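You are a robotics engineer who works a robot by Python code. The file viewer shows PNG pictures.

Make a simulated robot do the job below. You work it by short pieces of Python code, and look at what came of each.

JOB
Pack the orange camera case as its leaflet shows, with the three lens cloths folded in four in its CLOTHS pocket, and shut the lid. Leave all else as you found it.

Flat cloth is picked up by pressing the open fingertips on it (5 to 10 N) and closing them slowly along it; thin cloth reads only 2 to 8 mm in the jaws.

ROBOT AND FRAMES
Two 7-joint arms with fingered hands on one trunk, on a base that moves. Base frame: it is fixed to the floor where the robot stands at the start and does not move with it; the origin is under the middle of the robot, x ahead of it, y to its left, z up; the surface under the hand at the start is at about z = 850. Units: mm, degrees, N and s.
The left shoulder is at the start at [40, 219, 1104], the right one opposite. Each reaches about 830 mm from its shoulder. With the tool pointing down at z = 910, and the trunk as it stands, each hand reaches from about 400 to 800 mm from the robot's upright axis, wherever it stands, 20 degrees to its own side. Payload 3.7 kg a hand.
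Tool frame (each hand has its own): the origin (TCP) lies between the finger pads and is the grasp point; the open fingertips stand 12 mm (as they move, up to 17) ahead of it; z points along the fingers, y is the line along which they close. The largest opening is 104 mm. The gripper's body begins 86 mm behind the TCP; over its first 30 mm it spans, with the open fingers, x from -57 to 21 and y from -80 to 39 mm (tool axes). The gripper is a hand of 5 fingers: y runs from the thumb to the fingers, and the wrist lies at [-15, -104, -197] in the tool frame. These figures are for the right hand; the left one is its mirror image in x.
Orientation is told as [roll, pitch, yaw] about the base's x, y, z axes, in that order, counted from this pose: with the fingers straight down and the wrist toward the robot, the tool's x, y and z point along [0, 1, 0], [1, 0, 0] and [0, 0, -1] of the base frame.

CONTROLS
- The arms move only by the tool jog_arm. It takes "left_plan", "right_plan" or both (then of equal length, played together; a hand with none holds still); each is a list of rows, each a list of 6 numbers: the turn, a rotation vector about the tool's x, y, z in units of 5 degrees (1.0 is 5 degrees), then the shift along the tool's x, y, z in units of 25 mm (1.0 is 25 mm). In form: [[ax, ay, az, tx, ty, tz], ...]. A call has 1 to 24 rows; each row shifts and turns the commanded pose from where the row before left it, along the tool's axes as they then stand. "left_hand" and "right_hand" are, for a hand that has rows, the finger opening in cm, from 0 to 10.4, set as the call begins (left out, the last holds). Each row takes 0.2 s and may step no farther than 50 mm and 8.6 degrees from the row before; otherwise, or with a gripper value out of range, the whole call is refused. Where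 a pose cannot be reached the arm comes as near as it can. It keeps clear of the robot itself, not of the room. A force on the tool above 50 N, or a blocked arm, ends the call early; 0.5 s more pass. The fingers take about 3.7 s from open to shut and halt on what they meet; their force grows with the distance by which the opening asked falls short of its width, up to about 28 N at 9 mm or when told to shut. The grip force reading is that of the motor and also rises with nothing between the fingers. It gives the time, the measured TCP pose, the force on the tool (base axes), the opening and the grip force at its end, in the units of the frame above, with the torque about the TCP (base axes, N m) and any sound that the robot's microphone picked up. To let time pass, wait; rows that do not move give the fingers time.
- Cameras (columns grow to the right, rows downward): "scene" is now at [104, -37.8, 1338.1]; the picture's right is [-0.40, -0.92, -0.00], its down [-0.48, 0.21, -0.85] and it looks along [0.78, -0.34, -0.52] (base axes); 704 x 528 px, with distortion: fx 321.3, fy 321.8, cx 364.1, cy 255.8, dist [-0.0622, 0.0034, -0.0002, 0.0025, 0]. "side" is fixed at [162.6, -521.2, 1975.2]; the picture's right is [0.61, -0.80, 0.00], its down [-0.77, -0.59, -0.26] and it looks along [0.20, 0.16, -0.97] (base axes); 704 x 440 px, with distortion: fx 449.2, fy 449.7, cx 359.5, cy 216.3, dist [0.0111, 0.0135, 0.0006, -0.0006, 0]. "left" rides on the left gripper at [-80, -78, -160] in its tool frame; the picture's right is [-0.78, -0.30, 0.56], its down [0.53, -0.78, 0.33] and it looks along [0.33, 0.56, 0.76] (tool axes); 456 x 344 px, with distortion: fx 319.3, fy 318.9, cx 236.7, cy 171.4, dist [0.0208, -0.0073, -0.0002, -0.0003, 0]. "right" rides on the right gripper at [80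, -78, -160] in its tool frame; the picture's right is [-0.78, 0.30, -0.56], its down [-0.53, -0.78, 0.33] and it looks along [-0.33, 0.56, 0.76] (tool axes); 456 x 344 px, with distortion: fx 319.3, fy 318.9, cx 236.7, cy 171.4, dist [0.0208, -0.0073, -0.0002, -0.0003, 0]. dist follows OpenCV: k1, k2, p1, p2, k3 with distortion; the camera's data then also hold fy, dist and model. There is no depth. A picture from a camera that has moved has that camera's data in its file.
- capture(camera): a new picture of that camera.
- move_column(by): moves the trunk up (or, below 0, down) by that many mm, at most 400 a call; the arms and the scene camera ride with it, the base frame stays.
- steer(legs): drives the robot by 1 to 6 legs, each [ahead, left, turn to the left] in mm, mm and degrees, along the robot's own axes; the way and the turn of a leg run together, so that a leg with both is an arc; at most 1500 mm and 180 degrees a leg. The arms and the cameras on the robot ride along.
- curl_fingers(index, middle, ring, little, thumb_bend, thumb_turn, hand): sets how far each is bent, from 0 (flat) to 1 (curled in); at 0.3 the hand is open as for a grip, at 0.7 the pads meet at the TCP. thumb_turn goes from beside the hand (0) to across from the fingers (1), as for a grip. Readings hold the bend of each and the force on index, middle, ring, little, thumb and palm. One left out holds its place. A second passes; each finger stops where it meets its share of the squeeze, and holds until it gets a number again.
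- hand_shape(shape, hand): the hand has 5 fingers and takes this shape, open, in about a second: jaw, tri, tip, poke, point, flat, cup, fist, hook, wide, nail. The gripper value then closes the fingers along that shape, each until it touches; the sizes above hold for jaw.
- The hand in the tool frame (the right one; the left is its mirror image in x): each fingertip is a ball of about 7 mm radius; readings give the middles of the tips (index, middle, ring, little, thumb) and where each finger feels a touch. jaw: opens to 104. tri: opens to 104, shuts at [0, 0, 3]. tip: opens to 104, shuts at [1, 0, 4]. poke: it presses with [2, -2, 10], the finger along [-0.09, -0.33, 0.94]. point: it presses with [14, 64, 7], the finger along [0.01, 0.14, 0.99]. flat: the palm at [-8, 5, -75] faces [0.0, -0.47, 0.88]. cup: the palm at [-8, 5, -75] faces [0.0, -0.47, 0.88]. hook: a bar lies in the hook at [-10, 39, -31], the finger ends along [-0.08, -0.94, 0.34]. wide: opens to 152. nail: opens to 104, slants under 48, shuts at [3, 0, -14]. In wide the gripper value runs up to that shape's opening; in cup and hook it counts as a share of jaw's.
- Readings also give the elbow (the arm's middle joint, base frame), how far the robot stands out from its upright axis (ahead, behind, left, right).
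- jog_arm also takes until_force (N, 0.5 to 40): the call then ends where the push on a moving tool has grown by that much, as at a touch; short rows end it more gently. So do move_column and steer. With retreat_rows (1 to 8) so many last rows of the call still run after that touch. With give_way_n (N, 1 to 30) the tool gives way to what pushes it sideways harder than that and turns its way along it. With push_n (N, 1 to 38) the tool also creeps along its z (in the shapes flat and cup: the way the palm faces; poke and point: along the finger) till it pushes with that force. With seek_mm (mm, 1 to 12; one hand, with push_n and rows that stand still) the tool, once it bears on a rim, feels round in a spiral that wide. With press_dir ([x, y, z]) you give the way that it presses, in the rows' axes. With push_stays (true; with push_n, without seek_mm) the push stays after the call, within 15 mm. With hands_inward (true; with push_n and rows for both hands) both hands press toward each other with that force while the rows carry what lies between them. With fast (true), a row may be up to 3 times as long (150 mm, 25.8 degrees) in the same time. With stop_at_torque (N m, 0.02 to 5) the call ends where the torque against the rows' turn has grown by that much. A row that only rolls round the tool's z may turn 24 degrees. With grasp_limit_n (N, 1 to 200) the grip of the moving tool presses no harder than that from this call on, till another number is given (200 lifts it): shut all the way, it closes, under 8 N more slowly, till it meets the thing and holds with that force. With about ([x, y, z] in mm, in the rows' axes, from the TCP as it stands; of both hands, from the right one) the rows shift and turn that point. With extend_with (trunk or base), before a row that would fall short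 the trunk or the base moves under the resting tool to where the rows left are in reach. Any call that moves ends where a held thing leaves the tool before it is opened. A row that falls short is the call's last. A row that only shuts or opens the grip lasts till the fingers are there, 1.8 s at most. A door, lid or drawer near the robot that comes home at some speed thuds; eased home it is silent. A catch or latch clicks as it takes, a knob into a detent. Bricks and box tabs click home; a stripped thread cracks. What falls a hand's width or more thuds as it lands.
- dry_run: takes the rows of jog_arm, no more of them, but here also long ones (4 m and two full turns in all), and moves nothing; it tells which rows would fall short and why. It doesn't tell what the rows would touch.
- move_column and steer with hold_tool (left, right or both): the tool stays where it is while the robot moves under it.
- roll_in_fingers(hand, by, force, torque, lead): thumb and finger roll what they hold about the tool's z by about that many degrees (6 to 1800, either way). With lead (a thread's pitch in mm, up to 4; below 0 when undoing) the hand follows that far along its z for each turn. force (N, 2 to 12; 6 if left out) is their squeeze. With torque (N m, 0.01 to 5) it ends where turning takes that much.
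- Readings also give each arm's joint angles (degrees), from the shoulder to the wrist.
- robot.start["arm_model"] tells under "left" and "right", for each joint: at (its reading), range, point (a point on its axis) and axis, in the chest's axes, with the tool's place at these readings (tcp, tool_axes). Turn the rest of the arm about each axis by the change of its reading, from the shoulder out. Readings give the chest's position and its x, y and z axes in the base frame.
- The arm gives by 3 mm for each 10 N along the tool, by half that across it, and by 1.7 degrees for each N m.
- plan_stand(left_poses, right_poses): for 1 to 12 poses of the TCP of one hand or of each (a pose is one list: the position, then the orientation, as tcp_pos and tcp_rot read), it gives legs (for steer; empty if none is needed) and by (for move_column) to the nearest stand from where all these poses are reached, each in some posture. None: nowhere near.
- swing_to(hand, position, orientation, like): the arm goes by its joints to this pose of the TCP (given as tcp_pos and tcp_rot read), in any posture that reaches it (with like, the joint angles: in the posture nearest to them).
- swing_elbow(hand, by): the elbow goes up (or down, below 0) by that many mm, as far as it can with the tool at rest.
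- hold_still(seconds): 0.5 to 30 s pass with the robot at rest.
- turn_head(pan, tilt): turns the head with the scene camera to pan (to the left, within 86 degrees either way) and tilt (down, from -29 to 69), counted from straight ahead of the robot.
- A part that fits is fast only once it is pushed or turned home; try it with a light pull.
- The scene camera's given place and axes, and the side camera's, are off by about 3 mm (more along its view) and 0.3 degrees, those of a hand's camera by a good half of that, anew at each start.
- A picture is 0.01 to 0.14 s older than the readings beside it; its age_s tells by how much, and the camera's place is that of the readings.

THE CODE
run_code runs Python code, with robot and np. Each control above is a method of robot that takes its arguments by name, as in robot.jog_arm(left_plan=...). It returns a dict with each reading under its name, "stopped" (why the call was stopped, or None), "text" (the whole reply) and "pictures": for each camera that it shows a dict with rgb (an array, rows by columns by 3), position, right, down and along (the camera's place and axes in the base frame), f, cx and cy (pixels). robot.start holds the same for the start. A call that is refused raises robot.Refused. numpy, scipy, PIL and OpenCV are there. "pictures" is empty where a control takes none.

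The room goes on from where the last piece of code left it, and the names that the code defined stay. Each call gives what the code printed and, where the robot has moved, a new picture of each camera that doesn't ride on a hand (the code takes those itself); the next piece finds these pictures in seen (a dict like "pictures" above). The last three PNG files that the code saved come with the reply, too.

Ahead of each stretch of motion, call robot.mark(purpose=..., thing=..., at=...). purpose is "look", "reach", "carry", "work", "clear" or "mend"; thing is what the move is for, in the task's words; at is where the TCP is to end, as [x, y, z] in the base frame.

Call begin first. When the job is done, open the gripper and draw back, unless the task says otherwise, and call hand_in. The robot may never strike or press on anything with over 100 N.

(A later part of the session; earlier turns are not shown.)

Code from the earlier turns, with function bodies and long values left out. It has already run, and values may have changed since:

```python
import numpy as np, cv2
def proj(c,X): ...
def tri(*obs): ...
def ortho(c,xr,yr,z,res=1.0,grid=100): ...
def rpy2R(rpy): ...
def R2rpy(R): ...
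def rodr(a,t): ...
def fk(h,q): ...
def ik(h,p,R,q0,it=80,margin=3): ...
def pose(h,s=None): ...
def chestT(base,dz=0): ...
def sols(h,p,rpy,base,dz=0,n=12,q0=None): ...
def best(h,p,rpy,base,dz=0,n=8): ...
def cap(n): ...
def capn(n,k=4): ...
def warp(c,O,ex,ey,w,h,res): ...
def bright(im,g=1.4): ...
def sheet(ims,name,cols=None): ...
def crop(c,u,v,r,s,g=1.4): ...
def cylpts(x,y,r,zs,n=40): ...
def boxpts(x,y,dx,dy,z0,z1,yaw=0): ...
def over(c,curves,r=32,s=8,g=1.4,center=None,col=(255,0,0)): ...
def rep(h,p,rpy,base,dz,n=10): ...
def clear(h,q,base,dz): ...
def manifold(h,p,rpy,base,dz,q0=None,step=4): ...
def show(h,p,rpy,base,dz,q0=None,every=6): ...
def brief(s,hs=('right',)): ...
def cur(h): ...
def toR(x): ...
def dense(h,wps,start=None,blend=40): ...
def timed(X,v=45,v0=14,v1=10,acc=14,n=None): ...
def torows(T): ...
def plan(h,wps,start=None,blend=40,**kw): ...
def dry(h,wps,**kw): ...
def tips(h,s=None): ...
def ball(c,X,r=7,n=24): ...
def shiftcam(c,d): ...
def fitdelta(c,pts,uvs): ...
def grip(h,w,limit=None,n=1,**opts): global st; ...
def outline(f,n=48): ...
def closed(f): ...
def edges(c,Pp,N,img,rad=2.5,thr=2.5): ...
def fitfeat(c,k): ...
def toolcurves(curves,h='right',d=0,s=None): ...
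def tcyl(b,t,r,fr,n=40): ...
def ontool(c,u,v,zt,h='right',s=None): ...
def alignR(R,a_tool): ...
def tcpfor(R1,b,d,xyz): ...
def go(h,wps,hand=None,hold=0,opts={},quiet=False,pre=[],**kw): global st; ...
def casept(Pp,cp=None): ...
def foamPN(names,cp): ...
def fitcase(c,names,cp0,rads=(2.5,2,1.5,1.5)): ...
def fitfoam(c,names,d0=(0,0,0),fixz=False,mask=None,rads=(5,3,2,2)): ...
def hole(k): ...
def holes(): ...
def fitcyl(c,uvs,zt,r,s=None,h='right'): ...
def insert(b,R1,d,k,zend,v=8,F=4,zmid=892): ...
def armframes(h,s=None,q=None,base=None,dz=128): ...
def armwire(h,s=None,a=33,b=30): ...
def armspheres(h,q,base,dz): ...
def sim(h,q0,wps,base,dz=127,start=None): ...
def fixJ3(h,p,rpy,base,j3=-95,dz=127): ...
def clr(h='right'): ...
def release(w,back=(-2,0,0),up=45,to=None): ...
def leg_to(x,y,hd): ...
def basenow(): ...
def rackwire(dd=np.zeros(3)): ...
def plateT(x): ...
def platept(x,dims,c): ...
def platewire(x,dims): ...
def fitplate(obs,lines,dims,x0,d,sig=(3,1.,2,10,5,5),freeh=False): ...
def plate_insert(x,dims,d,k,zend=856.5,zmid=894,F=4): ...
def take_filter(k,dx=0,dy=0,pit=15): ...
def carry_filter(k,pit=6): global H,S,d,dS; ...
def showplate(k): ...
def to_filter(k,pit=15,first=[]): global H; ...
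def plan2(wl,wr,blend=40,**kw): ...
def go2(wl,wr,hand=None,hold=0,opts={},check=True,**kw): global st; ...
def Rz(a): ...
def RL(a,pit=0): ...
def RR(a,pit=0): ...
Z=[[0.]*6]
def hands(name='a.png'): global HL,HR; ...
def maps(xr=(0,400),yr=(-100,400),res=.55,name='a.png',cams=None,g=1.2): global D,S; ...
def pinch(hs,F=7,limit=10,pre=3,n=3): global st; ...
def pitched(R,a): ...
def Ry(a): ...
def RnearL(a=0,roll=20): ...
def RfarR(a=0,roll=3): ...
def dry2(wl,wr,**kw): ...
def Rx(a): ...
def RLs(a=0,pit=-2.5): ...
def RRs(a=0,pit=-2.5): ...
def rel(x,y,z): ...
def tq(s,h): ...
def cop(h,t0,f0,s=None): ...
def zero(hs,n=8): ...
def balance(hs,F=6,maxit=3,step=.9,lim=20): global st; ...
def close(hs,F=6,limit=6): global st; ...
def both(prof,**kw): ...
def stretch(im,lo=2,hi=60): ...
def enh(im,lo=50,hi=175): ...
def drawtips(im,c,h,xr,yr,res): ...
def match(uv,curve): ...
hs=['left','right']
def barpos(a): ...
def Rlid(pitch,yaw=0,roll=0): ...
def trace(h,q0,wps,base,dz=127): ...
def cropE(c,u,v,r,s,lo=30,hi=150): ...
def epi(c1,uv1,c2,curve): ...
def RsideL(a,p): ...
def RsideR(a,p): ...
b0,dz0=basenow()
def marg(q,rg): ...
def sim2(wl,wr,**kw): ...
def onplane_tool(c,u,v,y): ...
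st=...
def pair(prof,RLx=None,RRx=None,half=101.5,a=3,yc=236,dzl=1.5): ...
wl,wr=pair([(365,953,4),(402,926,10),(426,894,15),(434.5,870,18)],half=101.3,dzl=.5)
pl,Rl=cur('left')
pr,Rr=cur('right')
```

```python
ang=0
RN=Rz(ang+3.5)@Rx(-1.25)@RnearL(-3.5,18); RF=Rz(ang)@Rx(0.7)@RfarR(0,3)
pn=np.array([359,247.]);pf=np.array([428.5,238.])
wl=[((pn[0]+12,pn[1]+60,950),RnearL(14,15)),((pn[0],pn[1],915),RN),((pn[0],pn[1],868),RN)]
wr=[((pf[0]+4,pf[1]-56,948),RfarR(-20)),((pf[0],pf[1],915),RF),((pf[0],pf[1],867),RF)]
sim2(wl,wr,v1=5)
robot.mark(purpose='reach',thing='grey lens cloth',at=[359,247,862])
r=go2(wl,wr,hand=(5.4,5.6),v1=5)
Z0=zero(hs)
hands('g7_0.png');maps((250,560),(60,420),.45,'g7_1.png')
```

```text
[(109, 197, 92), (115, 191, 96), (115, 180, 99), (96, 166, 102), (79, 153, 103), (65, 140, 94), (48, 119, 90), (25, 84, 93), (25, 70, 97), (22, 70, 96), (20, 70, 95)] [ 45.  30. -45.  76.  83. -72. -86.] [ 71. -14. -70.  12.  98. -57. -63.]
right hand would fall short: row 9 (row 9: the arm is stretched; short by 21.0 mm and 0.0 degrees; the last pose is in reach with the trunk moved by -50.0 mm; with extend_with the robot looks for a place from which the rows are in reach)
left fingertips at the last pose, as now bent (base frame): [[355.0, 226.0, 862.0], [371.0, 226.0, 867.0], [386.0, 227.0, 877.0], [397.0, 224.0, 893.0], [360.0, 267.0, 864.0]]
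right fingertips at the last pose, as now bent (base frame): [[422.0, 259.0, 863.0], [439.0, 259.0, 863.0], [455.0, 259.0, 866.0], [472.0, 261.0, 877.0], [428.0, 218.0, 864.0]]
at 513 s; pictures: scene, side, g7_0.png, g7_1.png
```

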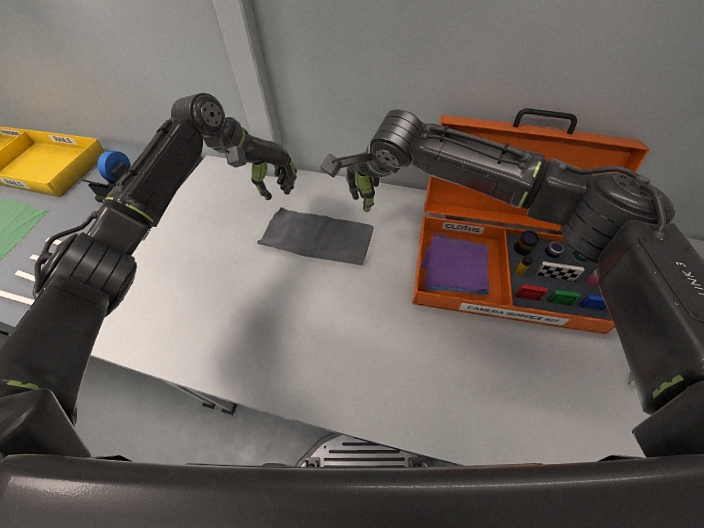

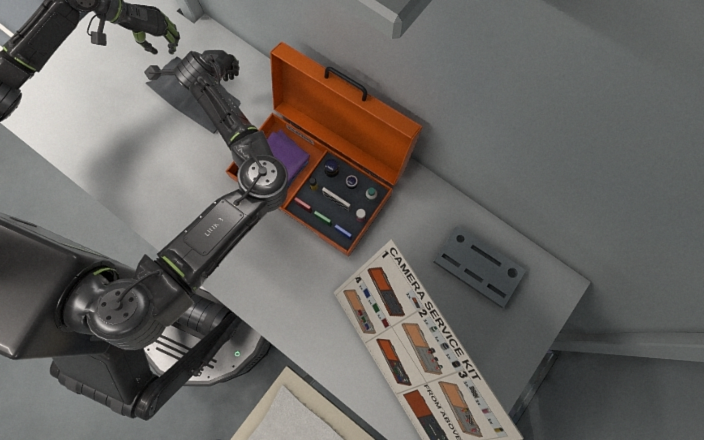

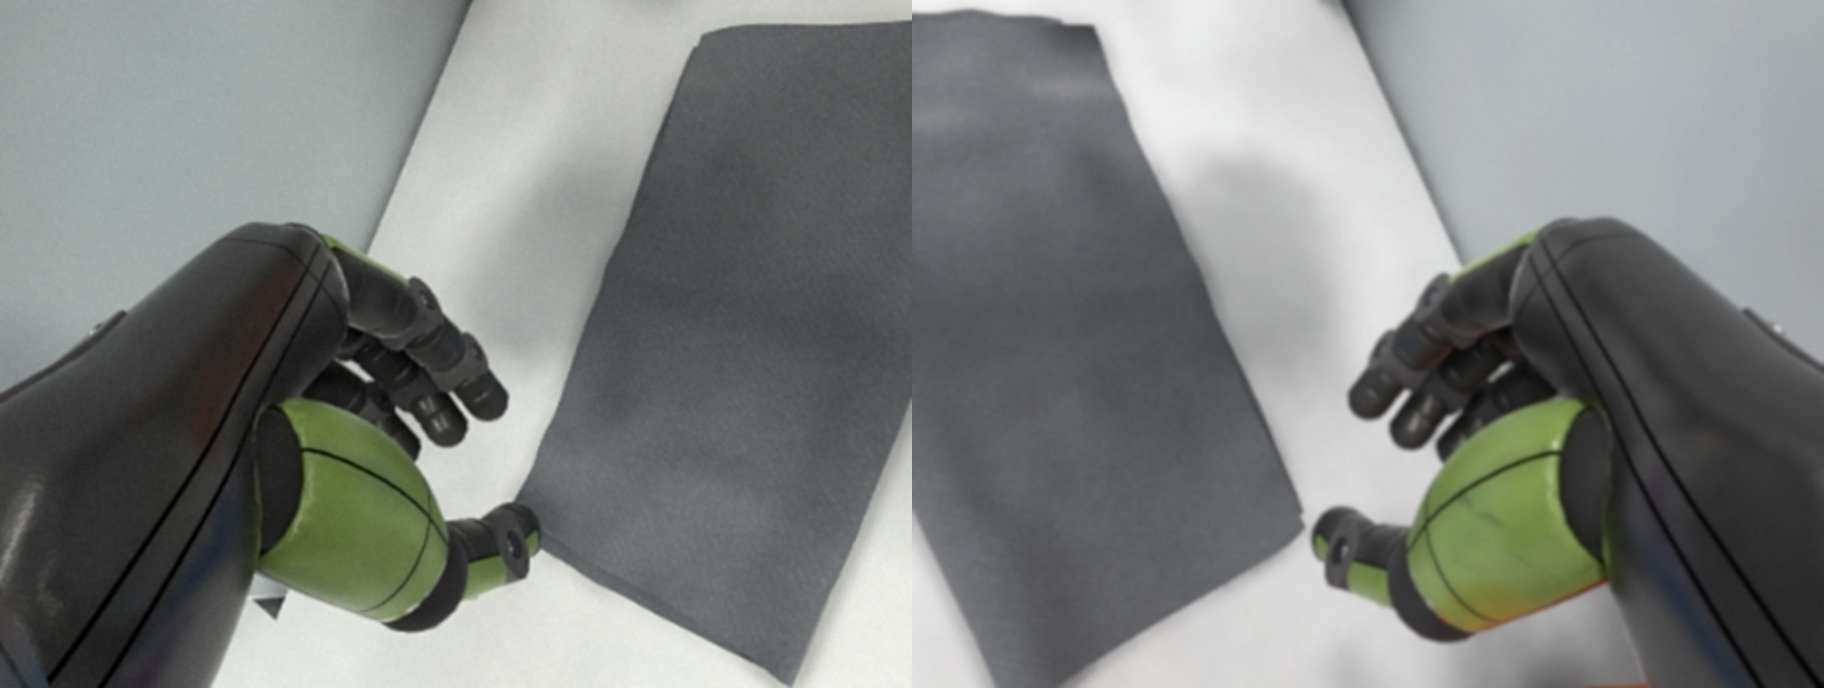

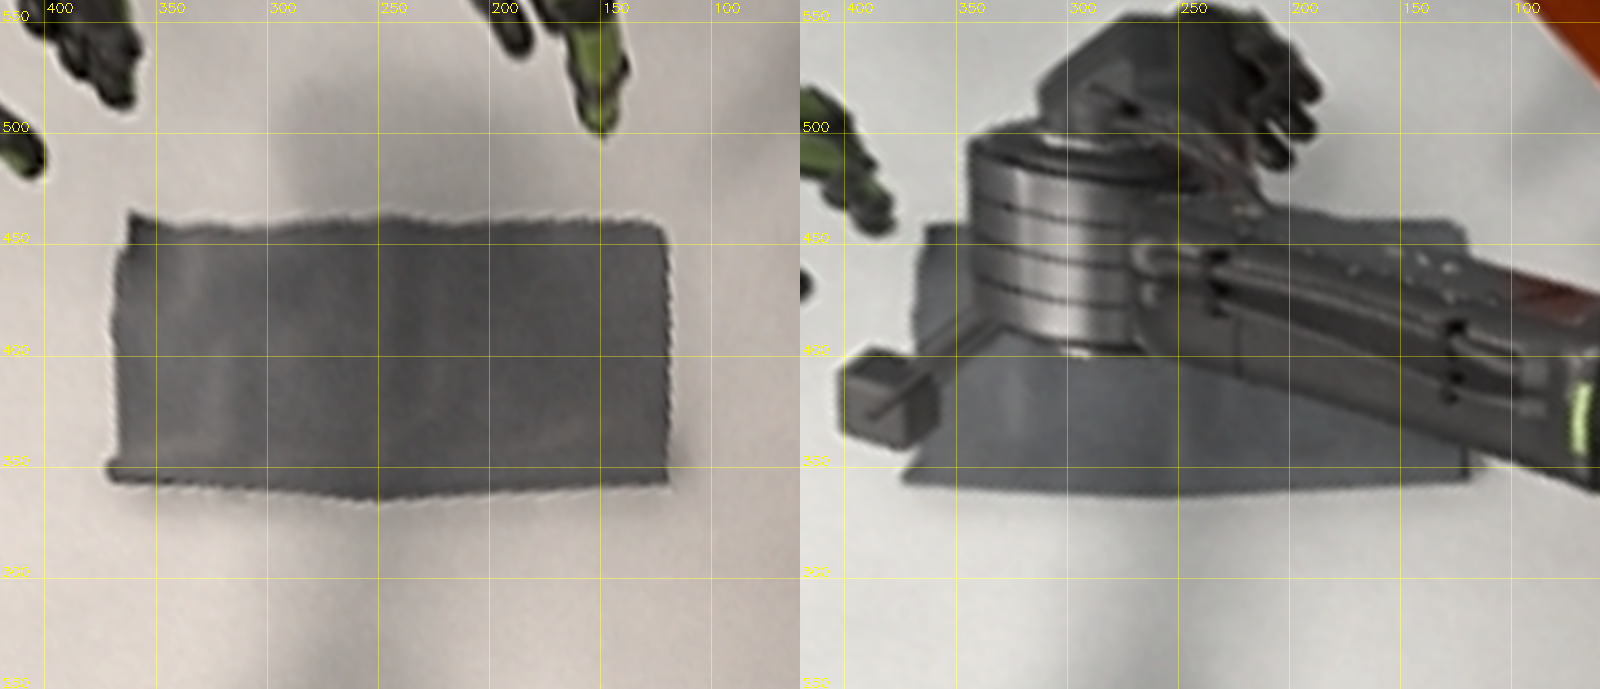

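```python
for b in [(-131,75,13.8),(-125,75,10),(-120,90,8)]:
    print(b)
    for h,pp,RR,pe in (('right',pf,RF,(417,-126,895)),('left',pn,RN,(349,-124,895))):
        ws=[((pp[0],pp[1],950),RR),((pp[0],pp[1],860),RR),((pp[0],pp[1],1005),RR),((pe[0]-10,50,972),Rz(2)@RR),(pe,Rx(8)@Rz(2)@RR)]
        o=trace(h,st[h+'_joint angles'],ws,b,dz0)
        print('  ',h,*o[1][:4],'|',*o[-1][:4])
```

```text
(-131, 75, 13.8)
   right [ 66.   6. -74.  42.  96. -57. -53.] [314.  93.] 0.3 [ 248.  -71. 1109.] | [ 53.  58. -61.  68. 120. -72. -82.] [101.  34.] 0.3 [ 170. -342. 1129.]
   left [ 45.  24. -50.  80.  77. -67. -76.] [632. 222.] 0.3 [  39.  462. 1029.] | [  75.  -22. -101.   55.   78.  -42.  -26.] [281. 120.] 30.2 [ 156.  231. 1154.]
(-125, 75, 10)
   right [ 67.  -1. -73.  35.  96. -58. -56.] [323.  93.] 0.3 [ 238.  -59. 1112.] | [ 55.  52. -61.  66. 117. -74. -82.] [101.  34.] 0.3 [ 168. -339. 1120.]
   left [ 41.  30. -48.  86.  77. -66. -73.] [632. 222.] 0.3 [  45.  476. 1028.] | [ 60. -22. -76.  55.  53. -59. -33.] [266. 123.] 0.1 [ 148.  208. 1093.]
(-120, 90, 8)
   right [ 67.  -0. -74.  38.  96. -58. -56.] [323.  93.] 0.3 [ 238.  -60. 1110.] | [ 56.  51. -61.  64. 117. -76. -83.] [109.  34.] 0.3 [ 165. -327. 1120.]
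   left [ 40.  32. -48.  90.  75. -64. -69.] [632. 222.] 0.3 [  54.  493. 1026.] | [ 60. -22. -76.  55.  51. -59. -30.] [266. 123.] 0.1 [ 158.  213. 1093.]
at 513 s; pictures: none, as the robot has not moved
```

```python
b=(-128,205,0)
qs={}
for h,pp,RR in (('right',pf,RF),('left',pn,RN)):
    o=trace(h,st[h+'_joint angles'],[(cur(h)[0],cur(h)[1]),((pp[0],pp[1],950),RR),((pp[0],pp[1],860),RR),((pp[0],pp[1],1005),RR)],b,dz0)
    qs[h]=o[-1][0];print(h,*o[2][:4])
for b2 in [(-175,5,1),(-170,-5,2),(-165,0,0)]:
    print(b2)
    for h,RR,pe in (('right',RF,(417,-128,893)),('left',RN,(349,-126,893))):
        o=trace(h,qs[h],[((pe[0]-10,50,972),Rz(2)@RR),(pe,Rx(8)@Rz(2)@RR)],b2,dz0)
        print('  ',h,*o[-1][:4])
        if h=='right': qr=o[-1][0]
    wps=[((420,-170,1090),Rlid(10,45)),((545,-176,1175),Rlid(18))]+[(barpos(a),Rlid(18+a*.37)) for a in (0,25,50,65,80,103)]
    oo=trace('right',qr,wps,b2);print('   lid',[(int(o[0][3]),o[2]) for o in oo])
```

```text
right [ 67.   4. -75.  40. 101. -64. -66.] [369.  93.] 0.3 [ 207.  -17. 1111.]
left [ 42.  30. -56.  94.  65. -58. -50.] [632. 222.] 0.3 [ 111.  568. 1027.]
(-175, 5, 1)
   right [ 69.  18. -65.  29. 112. -80. -90.] [135.  34.] 0.3 [ 159. -289. 1128.]
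   left [ 58.  -3. -65.  66.  52. -63. -37.] [264. 123.] 0.0 [ 133.  195. 1069.]
   lid [(89, np.float64(0.0)), (69, np.float64(0.2)), (63, np.float64(0.3)), (102, np.float64(0.0)), (129, np.float64(0.0)), (138, np.float64(0.0)), (138, np.float64(0.0)), (121, np.float64(0.0))]
(-170, -5, 2)
   right [ 67.  22. -66.  37. 112. -78. -86.] [119.  34.] 0.3 [ 162. -313. 1121.]
   left [ 57.  -2. -66.  69.  52. -64. -37.] [264. 123.] 0.0 [ 134.  195. 1066.]
   lid [(92, np.float64(0.0)), (72, np.float64(0.2)), (66, np.float64(0.3)), (104, np.float64(0.0)), (131, np.float64(0.0)), (139, np.float64(0.0)), (139, np.float64(0.0)), (122, np.float64(0.0))]
(-165, 0, 0)
   right [ 68.  19. -66.  35. 111. -79. -87.] [123.  34.] 0.3 [ 161. -306. 1122.]
   left [ 56.  -0. -65.  72.  50. -65. -34.] [264. 123.] 0.0 [ 144.  201. 1062.]
   lid [(91, np.float64(0.0)), (71, np.float64(0.2)), (65, np.float64(0.3)), (104, np.float64(0.0)), (130, np.float64(0.0)), (139, np.float64(0.0)), (139, np.float64(0.0)), (122, np.float64(0.0))]
at 513 s; pictures: none, as the robot has not moved
```

```python
robot.mark(purpose='reach',thing='grey lens cloth',at=[359,247,862])
st=robot.steer(legs=[leg_to(-128,205,0)],hold_tool='both');brief(st,hs)
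sim2(wl,wr,v1=5)
r=go2(wl,wr,hand=(5.4,5.6),v1=5)
Z0=zero(hs)
hands('g7_2.png');maps((250,560),(60,420),.45,'g7_3.png')
```

```text
t 517.9 stopped: None base [-121.4, 209.8, 0.1] chest [-121.8, 206.9, 1229.9]
  left [423.8, 334.8, 945.3] [0.0, 5.2, -39.7] F [-0.2, -0.1, 0.3] open 26.4 grip 0.1 
    q [52.0, 30.3, -46.3, 90.7, 54.9, -77.1, 1.8] el [143.1, 574.9, 1068.0] ff [0.0, 0.0, 0.0, 0.0, 0.0, 0.1]
  right [440.6, 138.8, 944.8] [0.1, 3.1, 38.1] F [-0.3, -0.1, 0.5] open 26.8 grip 0.2 
    q [75.5, 31.4, -83.3, 86.7, 66.3, -56.0, 20.6] el [188.9, -159.2, 1162.2] ff [0.0, 0.0, 0.1, 0.1, 0.1, 0.1]
[(107, 197, 92), (113, 190, 96), (115, 179, 99), (95, 166, 102), (78, 153, 103), (64, 140, 94), (48, 119, 90), (25, 84, 93), (25, 70, 98), (25, 70, 95), (25, 70, 94)] [ 42.  30. -56.  96.  64. -59. -48.] [ 67.   7. -77.  45. 102. -63. -63.]
t 520.9 stopped: None base [-121.4, 209.8, 0.1] chest [-121.6, 207.5, 1230.0]
  left [360.1, 247.1, 867.7] [18.2, -1.2, -89.9] F [0.0, -0.2, 0.5] open 52.0 grip 0.2 
    q [42.1, 29.6, -55.2, 96.3, 63.6, -58.9, -48.3] el [110.9, 569.1, 1028.0] ff [0.0, 0.0, 0.0, 0.0, 0.1, 0.0]
  right [428.7, 238.1, 866.4] [3.0, -0.7, 89.9] F [0.0, -0.2, 0.1] open 54.4 grip 0.0 
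    q [67.4, 7.0, -75.9, 45.2, 101.2, -63.3, -62.4] el [210.1, -30.0, 1112.9] ff [0.0, 0.0, 0.0, 0.0, 0.0, 0.0]
   ["left joints allow a turn about the tool's z of: [170.0, -110.0]", "right joints allow a turn about the tool's z of: [110.0, -10.0]"]
   err [array([ 1.1,  0.1, -0.3]), array([ 0.2,  0.1, -0.6])] 10 rows
at 521 s; pictures: scene, side, g7_2.png, g7_3.png
```

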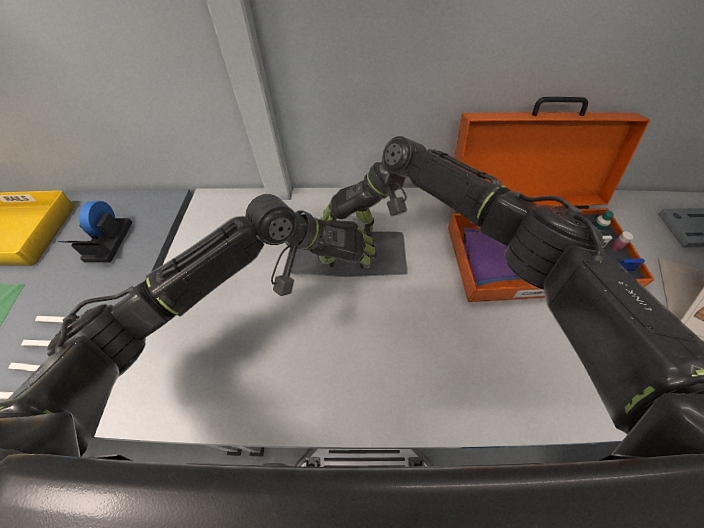

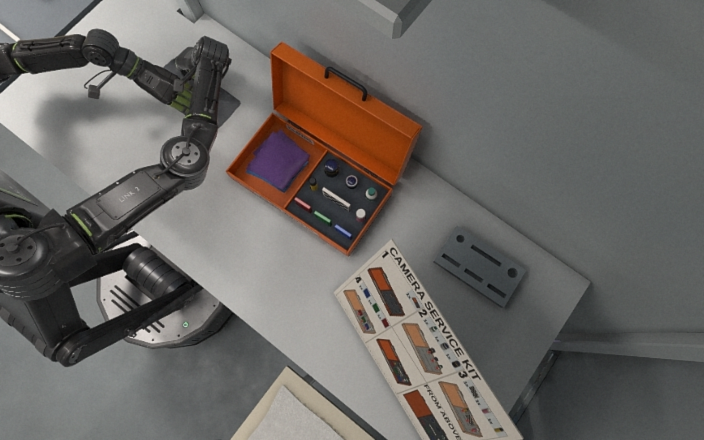

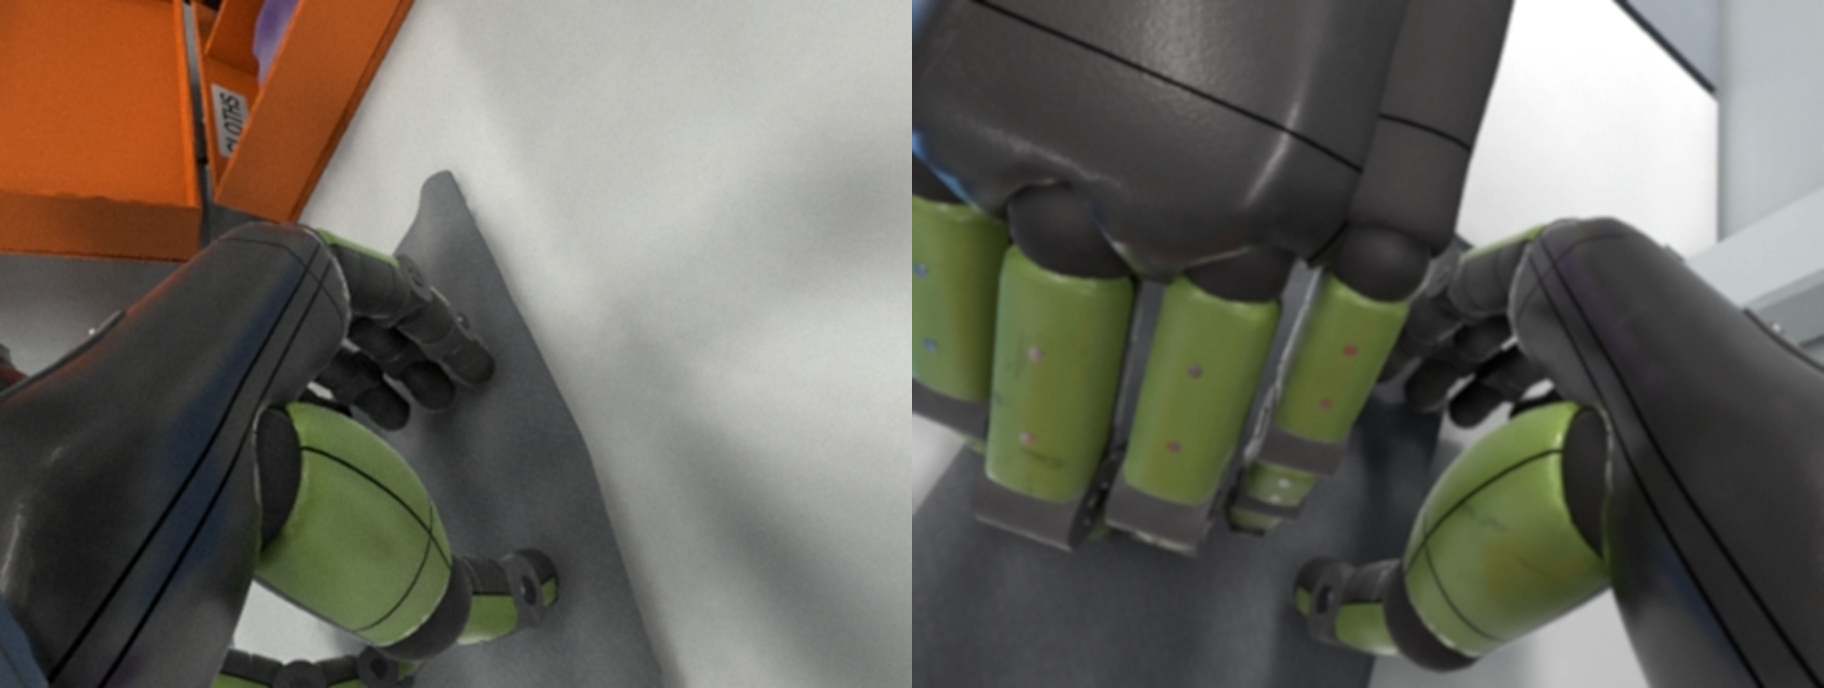

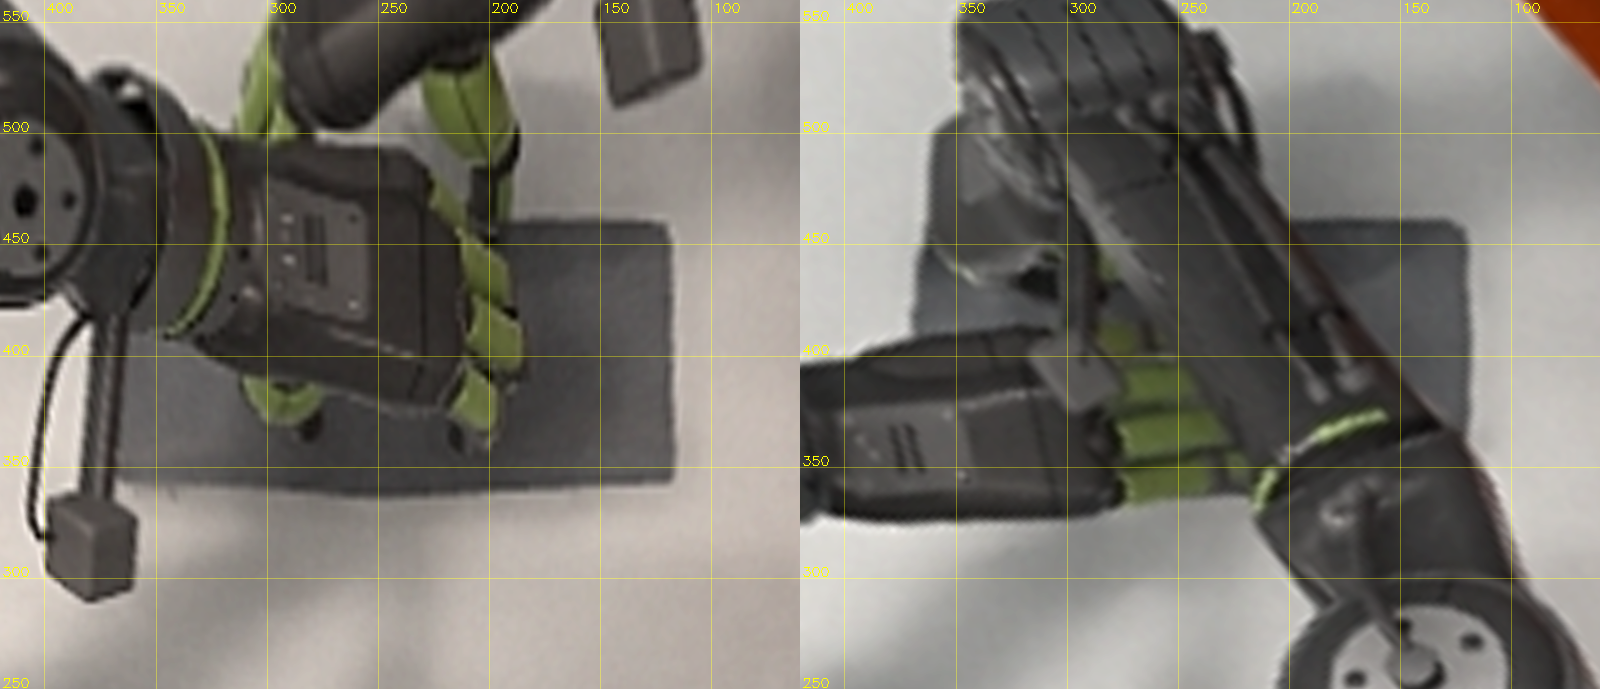

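```python
st=robot.jog_arm(push_n=6.5,left_plan=Z*5,right_plan=Z*5)
brief(st,hs)
for h in hs: print(h,cop(h,*Z0[h]),st[h+'_fingertips'])
ok=balance(hs,F=6.5,maxit=2,step=.6);print(ok)
for h in hs: print(h,st[h+'_tcp_pos'],st[h+'_tcp_rot'],cop(h,*Z0[h]),st[h+'_fingertips'],st[h+'_finger forces'])
```

```text
t 522.4 stopped: None base [-121.4, 209.8, 0.1] chest [-123.7, 207.7, 1230.1]
  left [362.5, 246.2, 862.5] [18.3, -1.2, -89.9] F [-2.0, 0.8, 6.4] open 52.8 grip 0.0 
    q [42.0, 29.0, -55.4, 94.8, 63.8, -58.3, -49.3] el [112.0, 567.0, 1025.8] ff [2.7, 0.0, 0.1, 0.1, 1.7, 0.0]
  right [428.5, 239.5, 859.4] [2.8, -0.8, 89.8] F [0.5, -0.2, 6.0] open 55.6 grip 0.0 
    q [66.7, 6.1, -75.7, 43.5, 101.0, -62.9, -63.7] el [209.1, -25.0, 1109.9] ff [0.0, 0.1, 0.0, 0.0, 0.0, 0.1]
   ["left joints allow a turn about the tool's z of: [160.0, -110.0]", "right joints allow a turn about the tool's z of: [100.0, -10.0]"]
left (array([ 3.4, 20.5,  1.6]), array([-2. ,  1. ,  5.9])) [[-6.7, 33.9, 4.0], [11.6, 34.6, 3.6], [28.0, 34.4, -0.3], [41.7, 37.8, -12.3], [0.2, -36.6, 3.2]]
right (array([ -4.2, -13.5,  -0.4]), array([0.5, 0. , 5.9])) [[6.4, 35.0, 3.9], [-11.0, 35.2, 4.0], [-27.0, 35.3, -0.2], [-43.0, 38.1, -11.6], [-0.2, -36.5, 3.4]]
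True
left [362.5, 246.2, 862.5] [18.3, -1.2, -89.9] (array([ 3.4, 20.5,  1.6]), array([-2. ,  1. ,  5.9])) [[-6.7, 33.9, 4.0], [11.6, 34.6, 3.6], [28.0, 34.4, -0.3], [41.7, 37.8, -12.3], [0.2, -36.6, 3.2]] [2.7, 0.0, 0.1, 0.1, 1.7, 0.0]
right [428.5, 239.5, 859.4] [2.8, -0.8, 89.8] (array([ -4.2, -13.5,  -0.4]), array([0.5, 0. , 5.9])) [[6.4, 35.0, 3.9], [-11.0, 35.2, 4.0], [-27.0, 35.3, -0.2], [-43.0, 38.1, -11.6], [-0.2, -36.5, 3.4]] [0.0, 0.1, 0.0, 0.0, 0.0, 0.1]
at 522 s; pictures: scene, side
```

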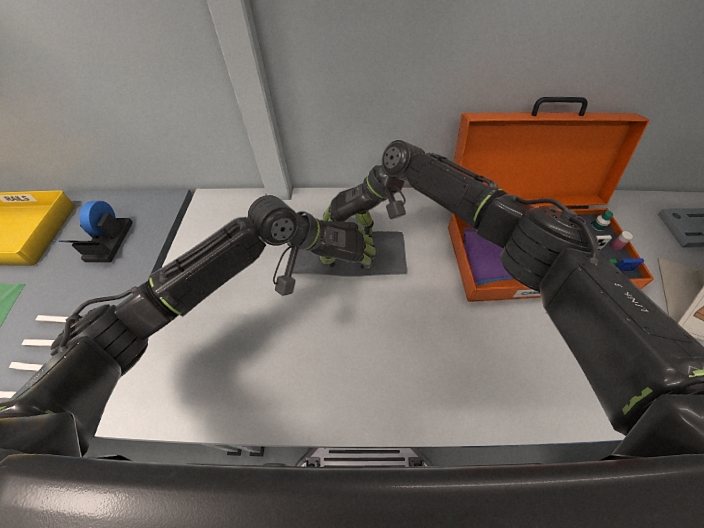

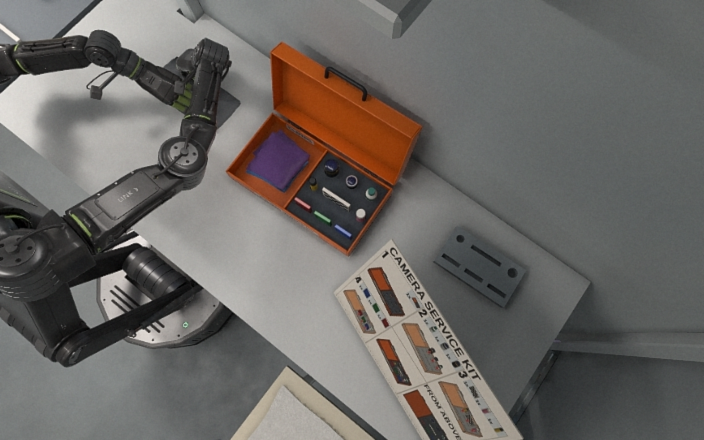

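```python
robot.mark(purpose='work',thing='grey lens cloth (second fold)',at=[361,246,862])
st=robot.jog_arm(push_n=6.5,grasp_limit_n=7,left_plan=Z*6,right_plan=Z*6,left_hand=0,right_hand=0)
brief(st,hs)
for h in hs: print(h,st[h+'_fingertips'])
hands('g7_4.png');maps((250,560),(60,420),.45,'g7_5.png')
```

```text
t 526.7 stopped: None base [-121.4, 209.8, 0.1] chest [-123.7, 207.7, 1230.1]
  left [362.9, 245.1, 863.9] [18.4, -1.6, -89.9] F [-0.4, -0.9, 7.1] open 0.0 grip 6.8 
    q [42.1, 29.0, -55.3, 94.7, 64.0, -58.1, -49.5] el [111.9, 566.1, 1026.0] ff [3.1, 0.0, 0.0, 0.0, 0.1, 0.0]
  right [428.0, 239.5, 859.0] [2.8, -0.8, 89.9] F [-0.3, 1.0, 6.4] open 1.2 grip 7.5 
    q [66.6, 6.2, -75.6, 43.6, 100.9, -62.9, -63.8] el [208.9, -26.1, 1109.1] ff [0.0, 0.0, 0.1, 0.0, 0.0, 0.1]
   ["left joints allow a turn about the tool's z of: [160.0, -110.0]", "right joints allow a turn about the tool's z of: [100.0, -10.0]"]
left [[-5.9, 4.8, 3.2], [11.1, 2.6, 5.0], [27.9, -0.1, 0.5], [43.9, 2.8, -12.5], [1.0, -10.6, 3.8]]
right [[5.8, -1.2, 2.8], [-11.3, -1.3, 3.6], [-27.1, 1.0, -0.3], [-43.0, 1.1, -11.9], [0.7, -16.5, 2.1]]
at 527 s; pictures: scene, side, g7_4.png, g7_5.png
```

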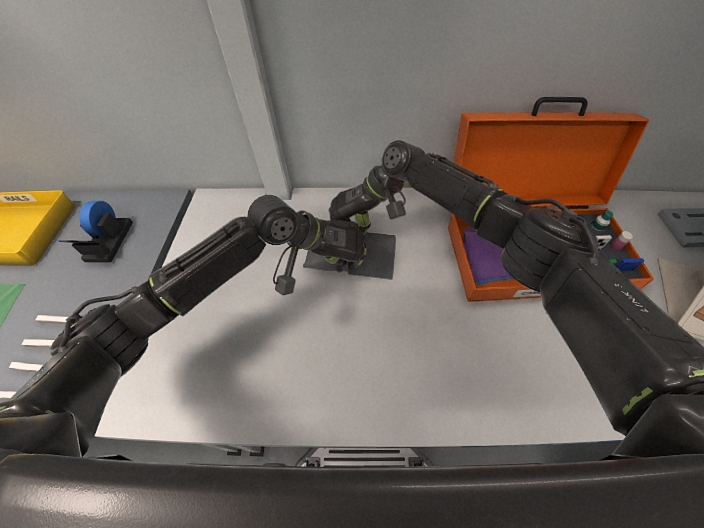

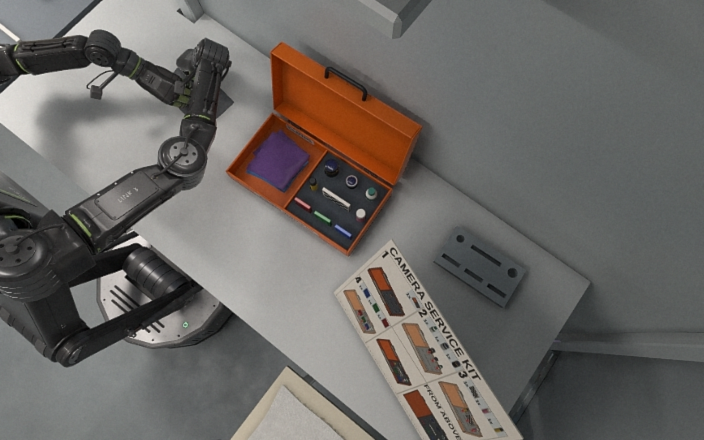

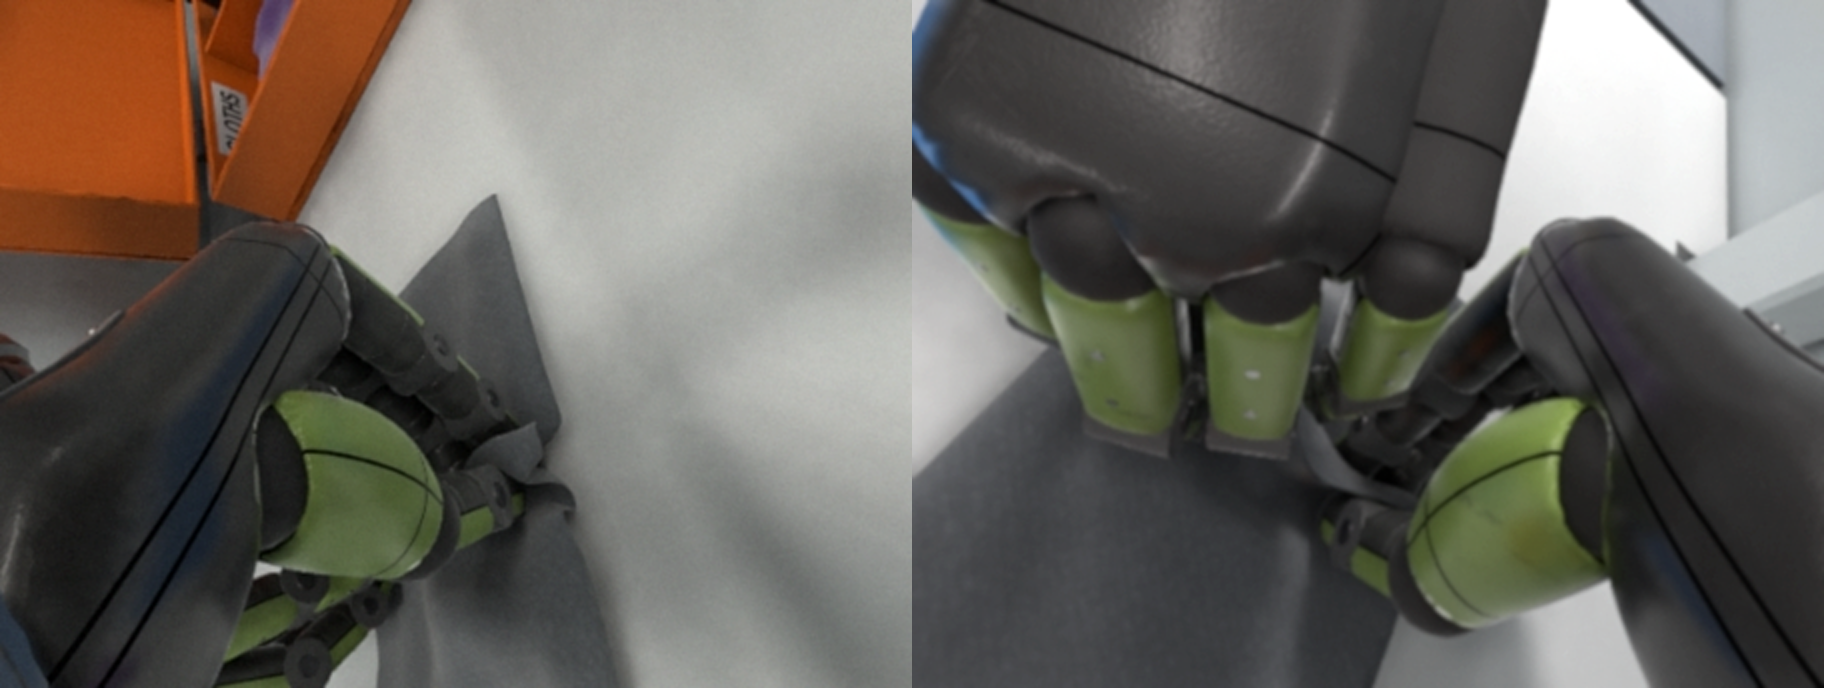

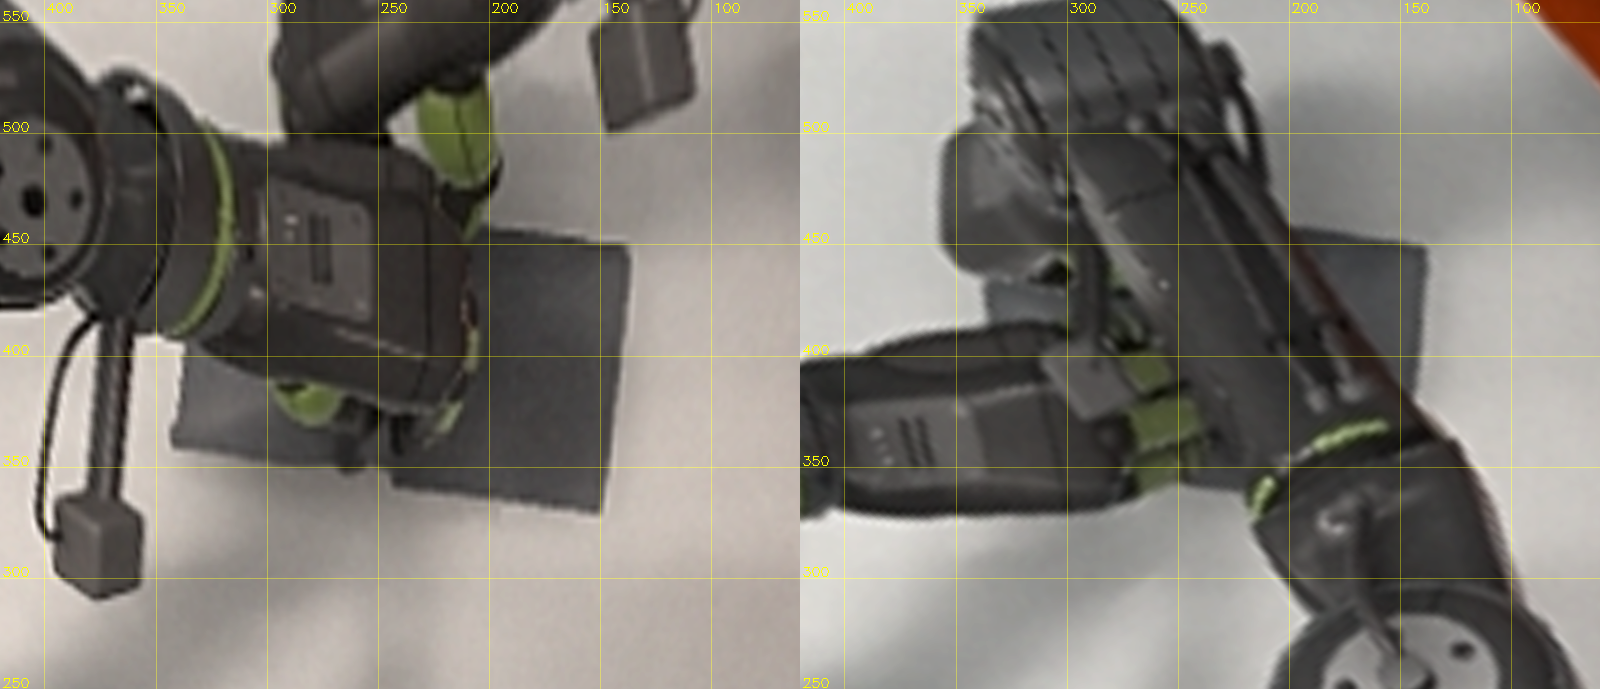

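```python
pl,Rl=cur('left');pr,Rr=cur('right')
go2([(pl+(-2,0,80),Rl)],[(pr+(0,0,84),Rr)],v=12,v0=4,v1=7,acc=4)
for h in hs: print(h,st[h+'_fingertips'])
hands('g7_6.png');maps((250,560),(60,420),.45,'g7_7.png')
```

```text
t 528.8 stopped: None base [-121.4, 209.8, 0.1] chest [-121.5, 207.7, 1229.9]
  left [361.0, 246.7, 939.5] [18.2, -1.2, -89.8] F [0.4, -0.4, 0.2] open 0.0 grip 3.0 
    q [48.4, 30.4, -52.6, 102.2, 66.5, -66.9, -42.0] el [130.9, 574.0, 1053.0] ff [0.1, 0.0, 0.0, 0.0, 0.0, 0.0]
  right [428.1, 239.2, 939.0] [3.0, -0.7, 89.8] F [-0.6, 0.0, 0.3] open 0.8 grip 7.2 
    q [72.6, 10.4, -73.4, 54.4, 99.7, -68.1, -53.4] el [217.9, -49.0, 1142.0] ff [0.1, 0.1, 0.1, 0.0, 0.0, 0.1]
   ["left joints allow a turn about the tool's z of: [160.0, -130.0]", "right joints allow a turn about the tool's z of: [110.0, -20.0]"]
   err [array([ 0.1,  1.6, -4.4]), array([ 0.1, -0.3, -4. ])] 8 rows
left [[-6.8, 4.7, 5.7], [11.1, 2.6, 5.0], [27.9, -0.1, 0.5], [43.9, 2.8, -12.5], [1.0, -8.8, 4.6]]
right [[6.0, -0.7, 3.5], [-11.3, -1.3, 3.6], [-27.1, 1.0, -0.3], [-43.0, 1.1, -11.9], [0.7, -16.5, 2.1]]
at 529 s; pictures: scene, side, g7_6.png, g7_7.png
```

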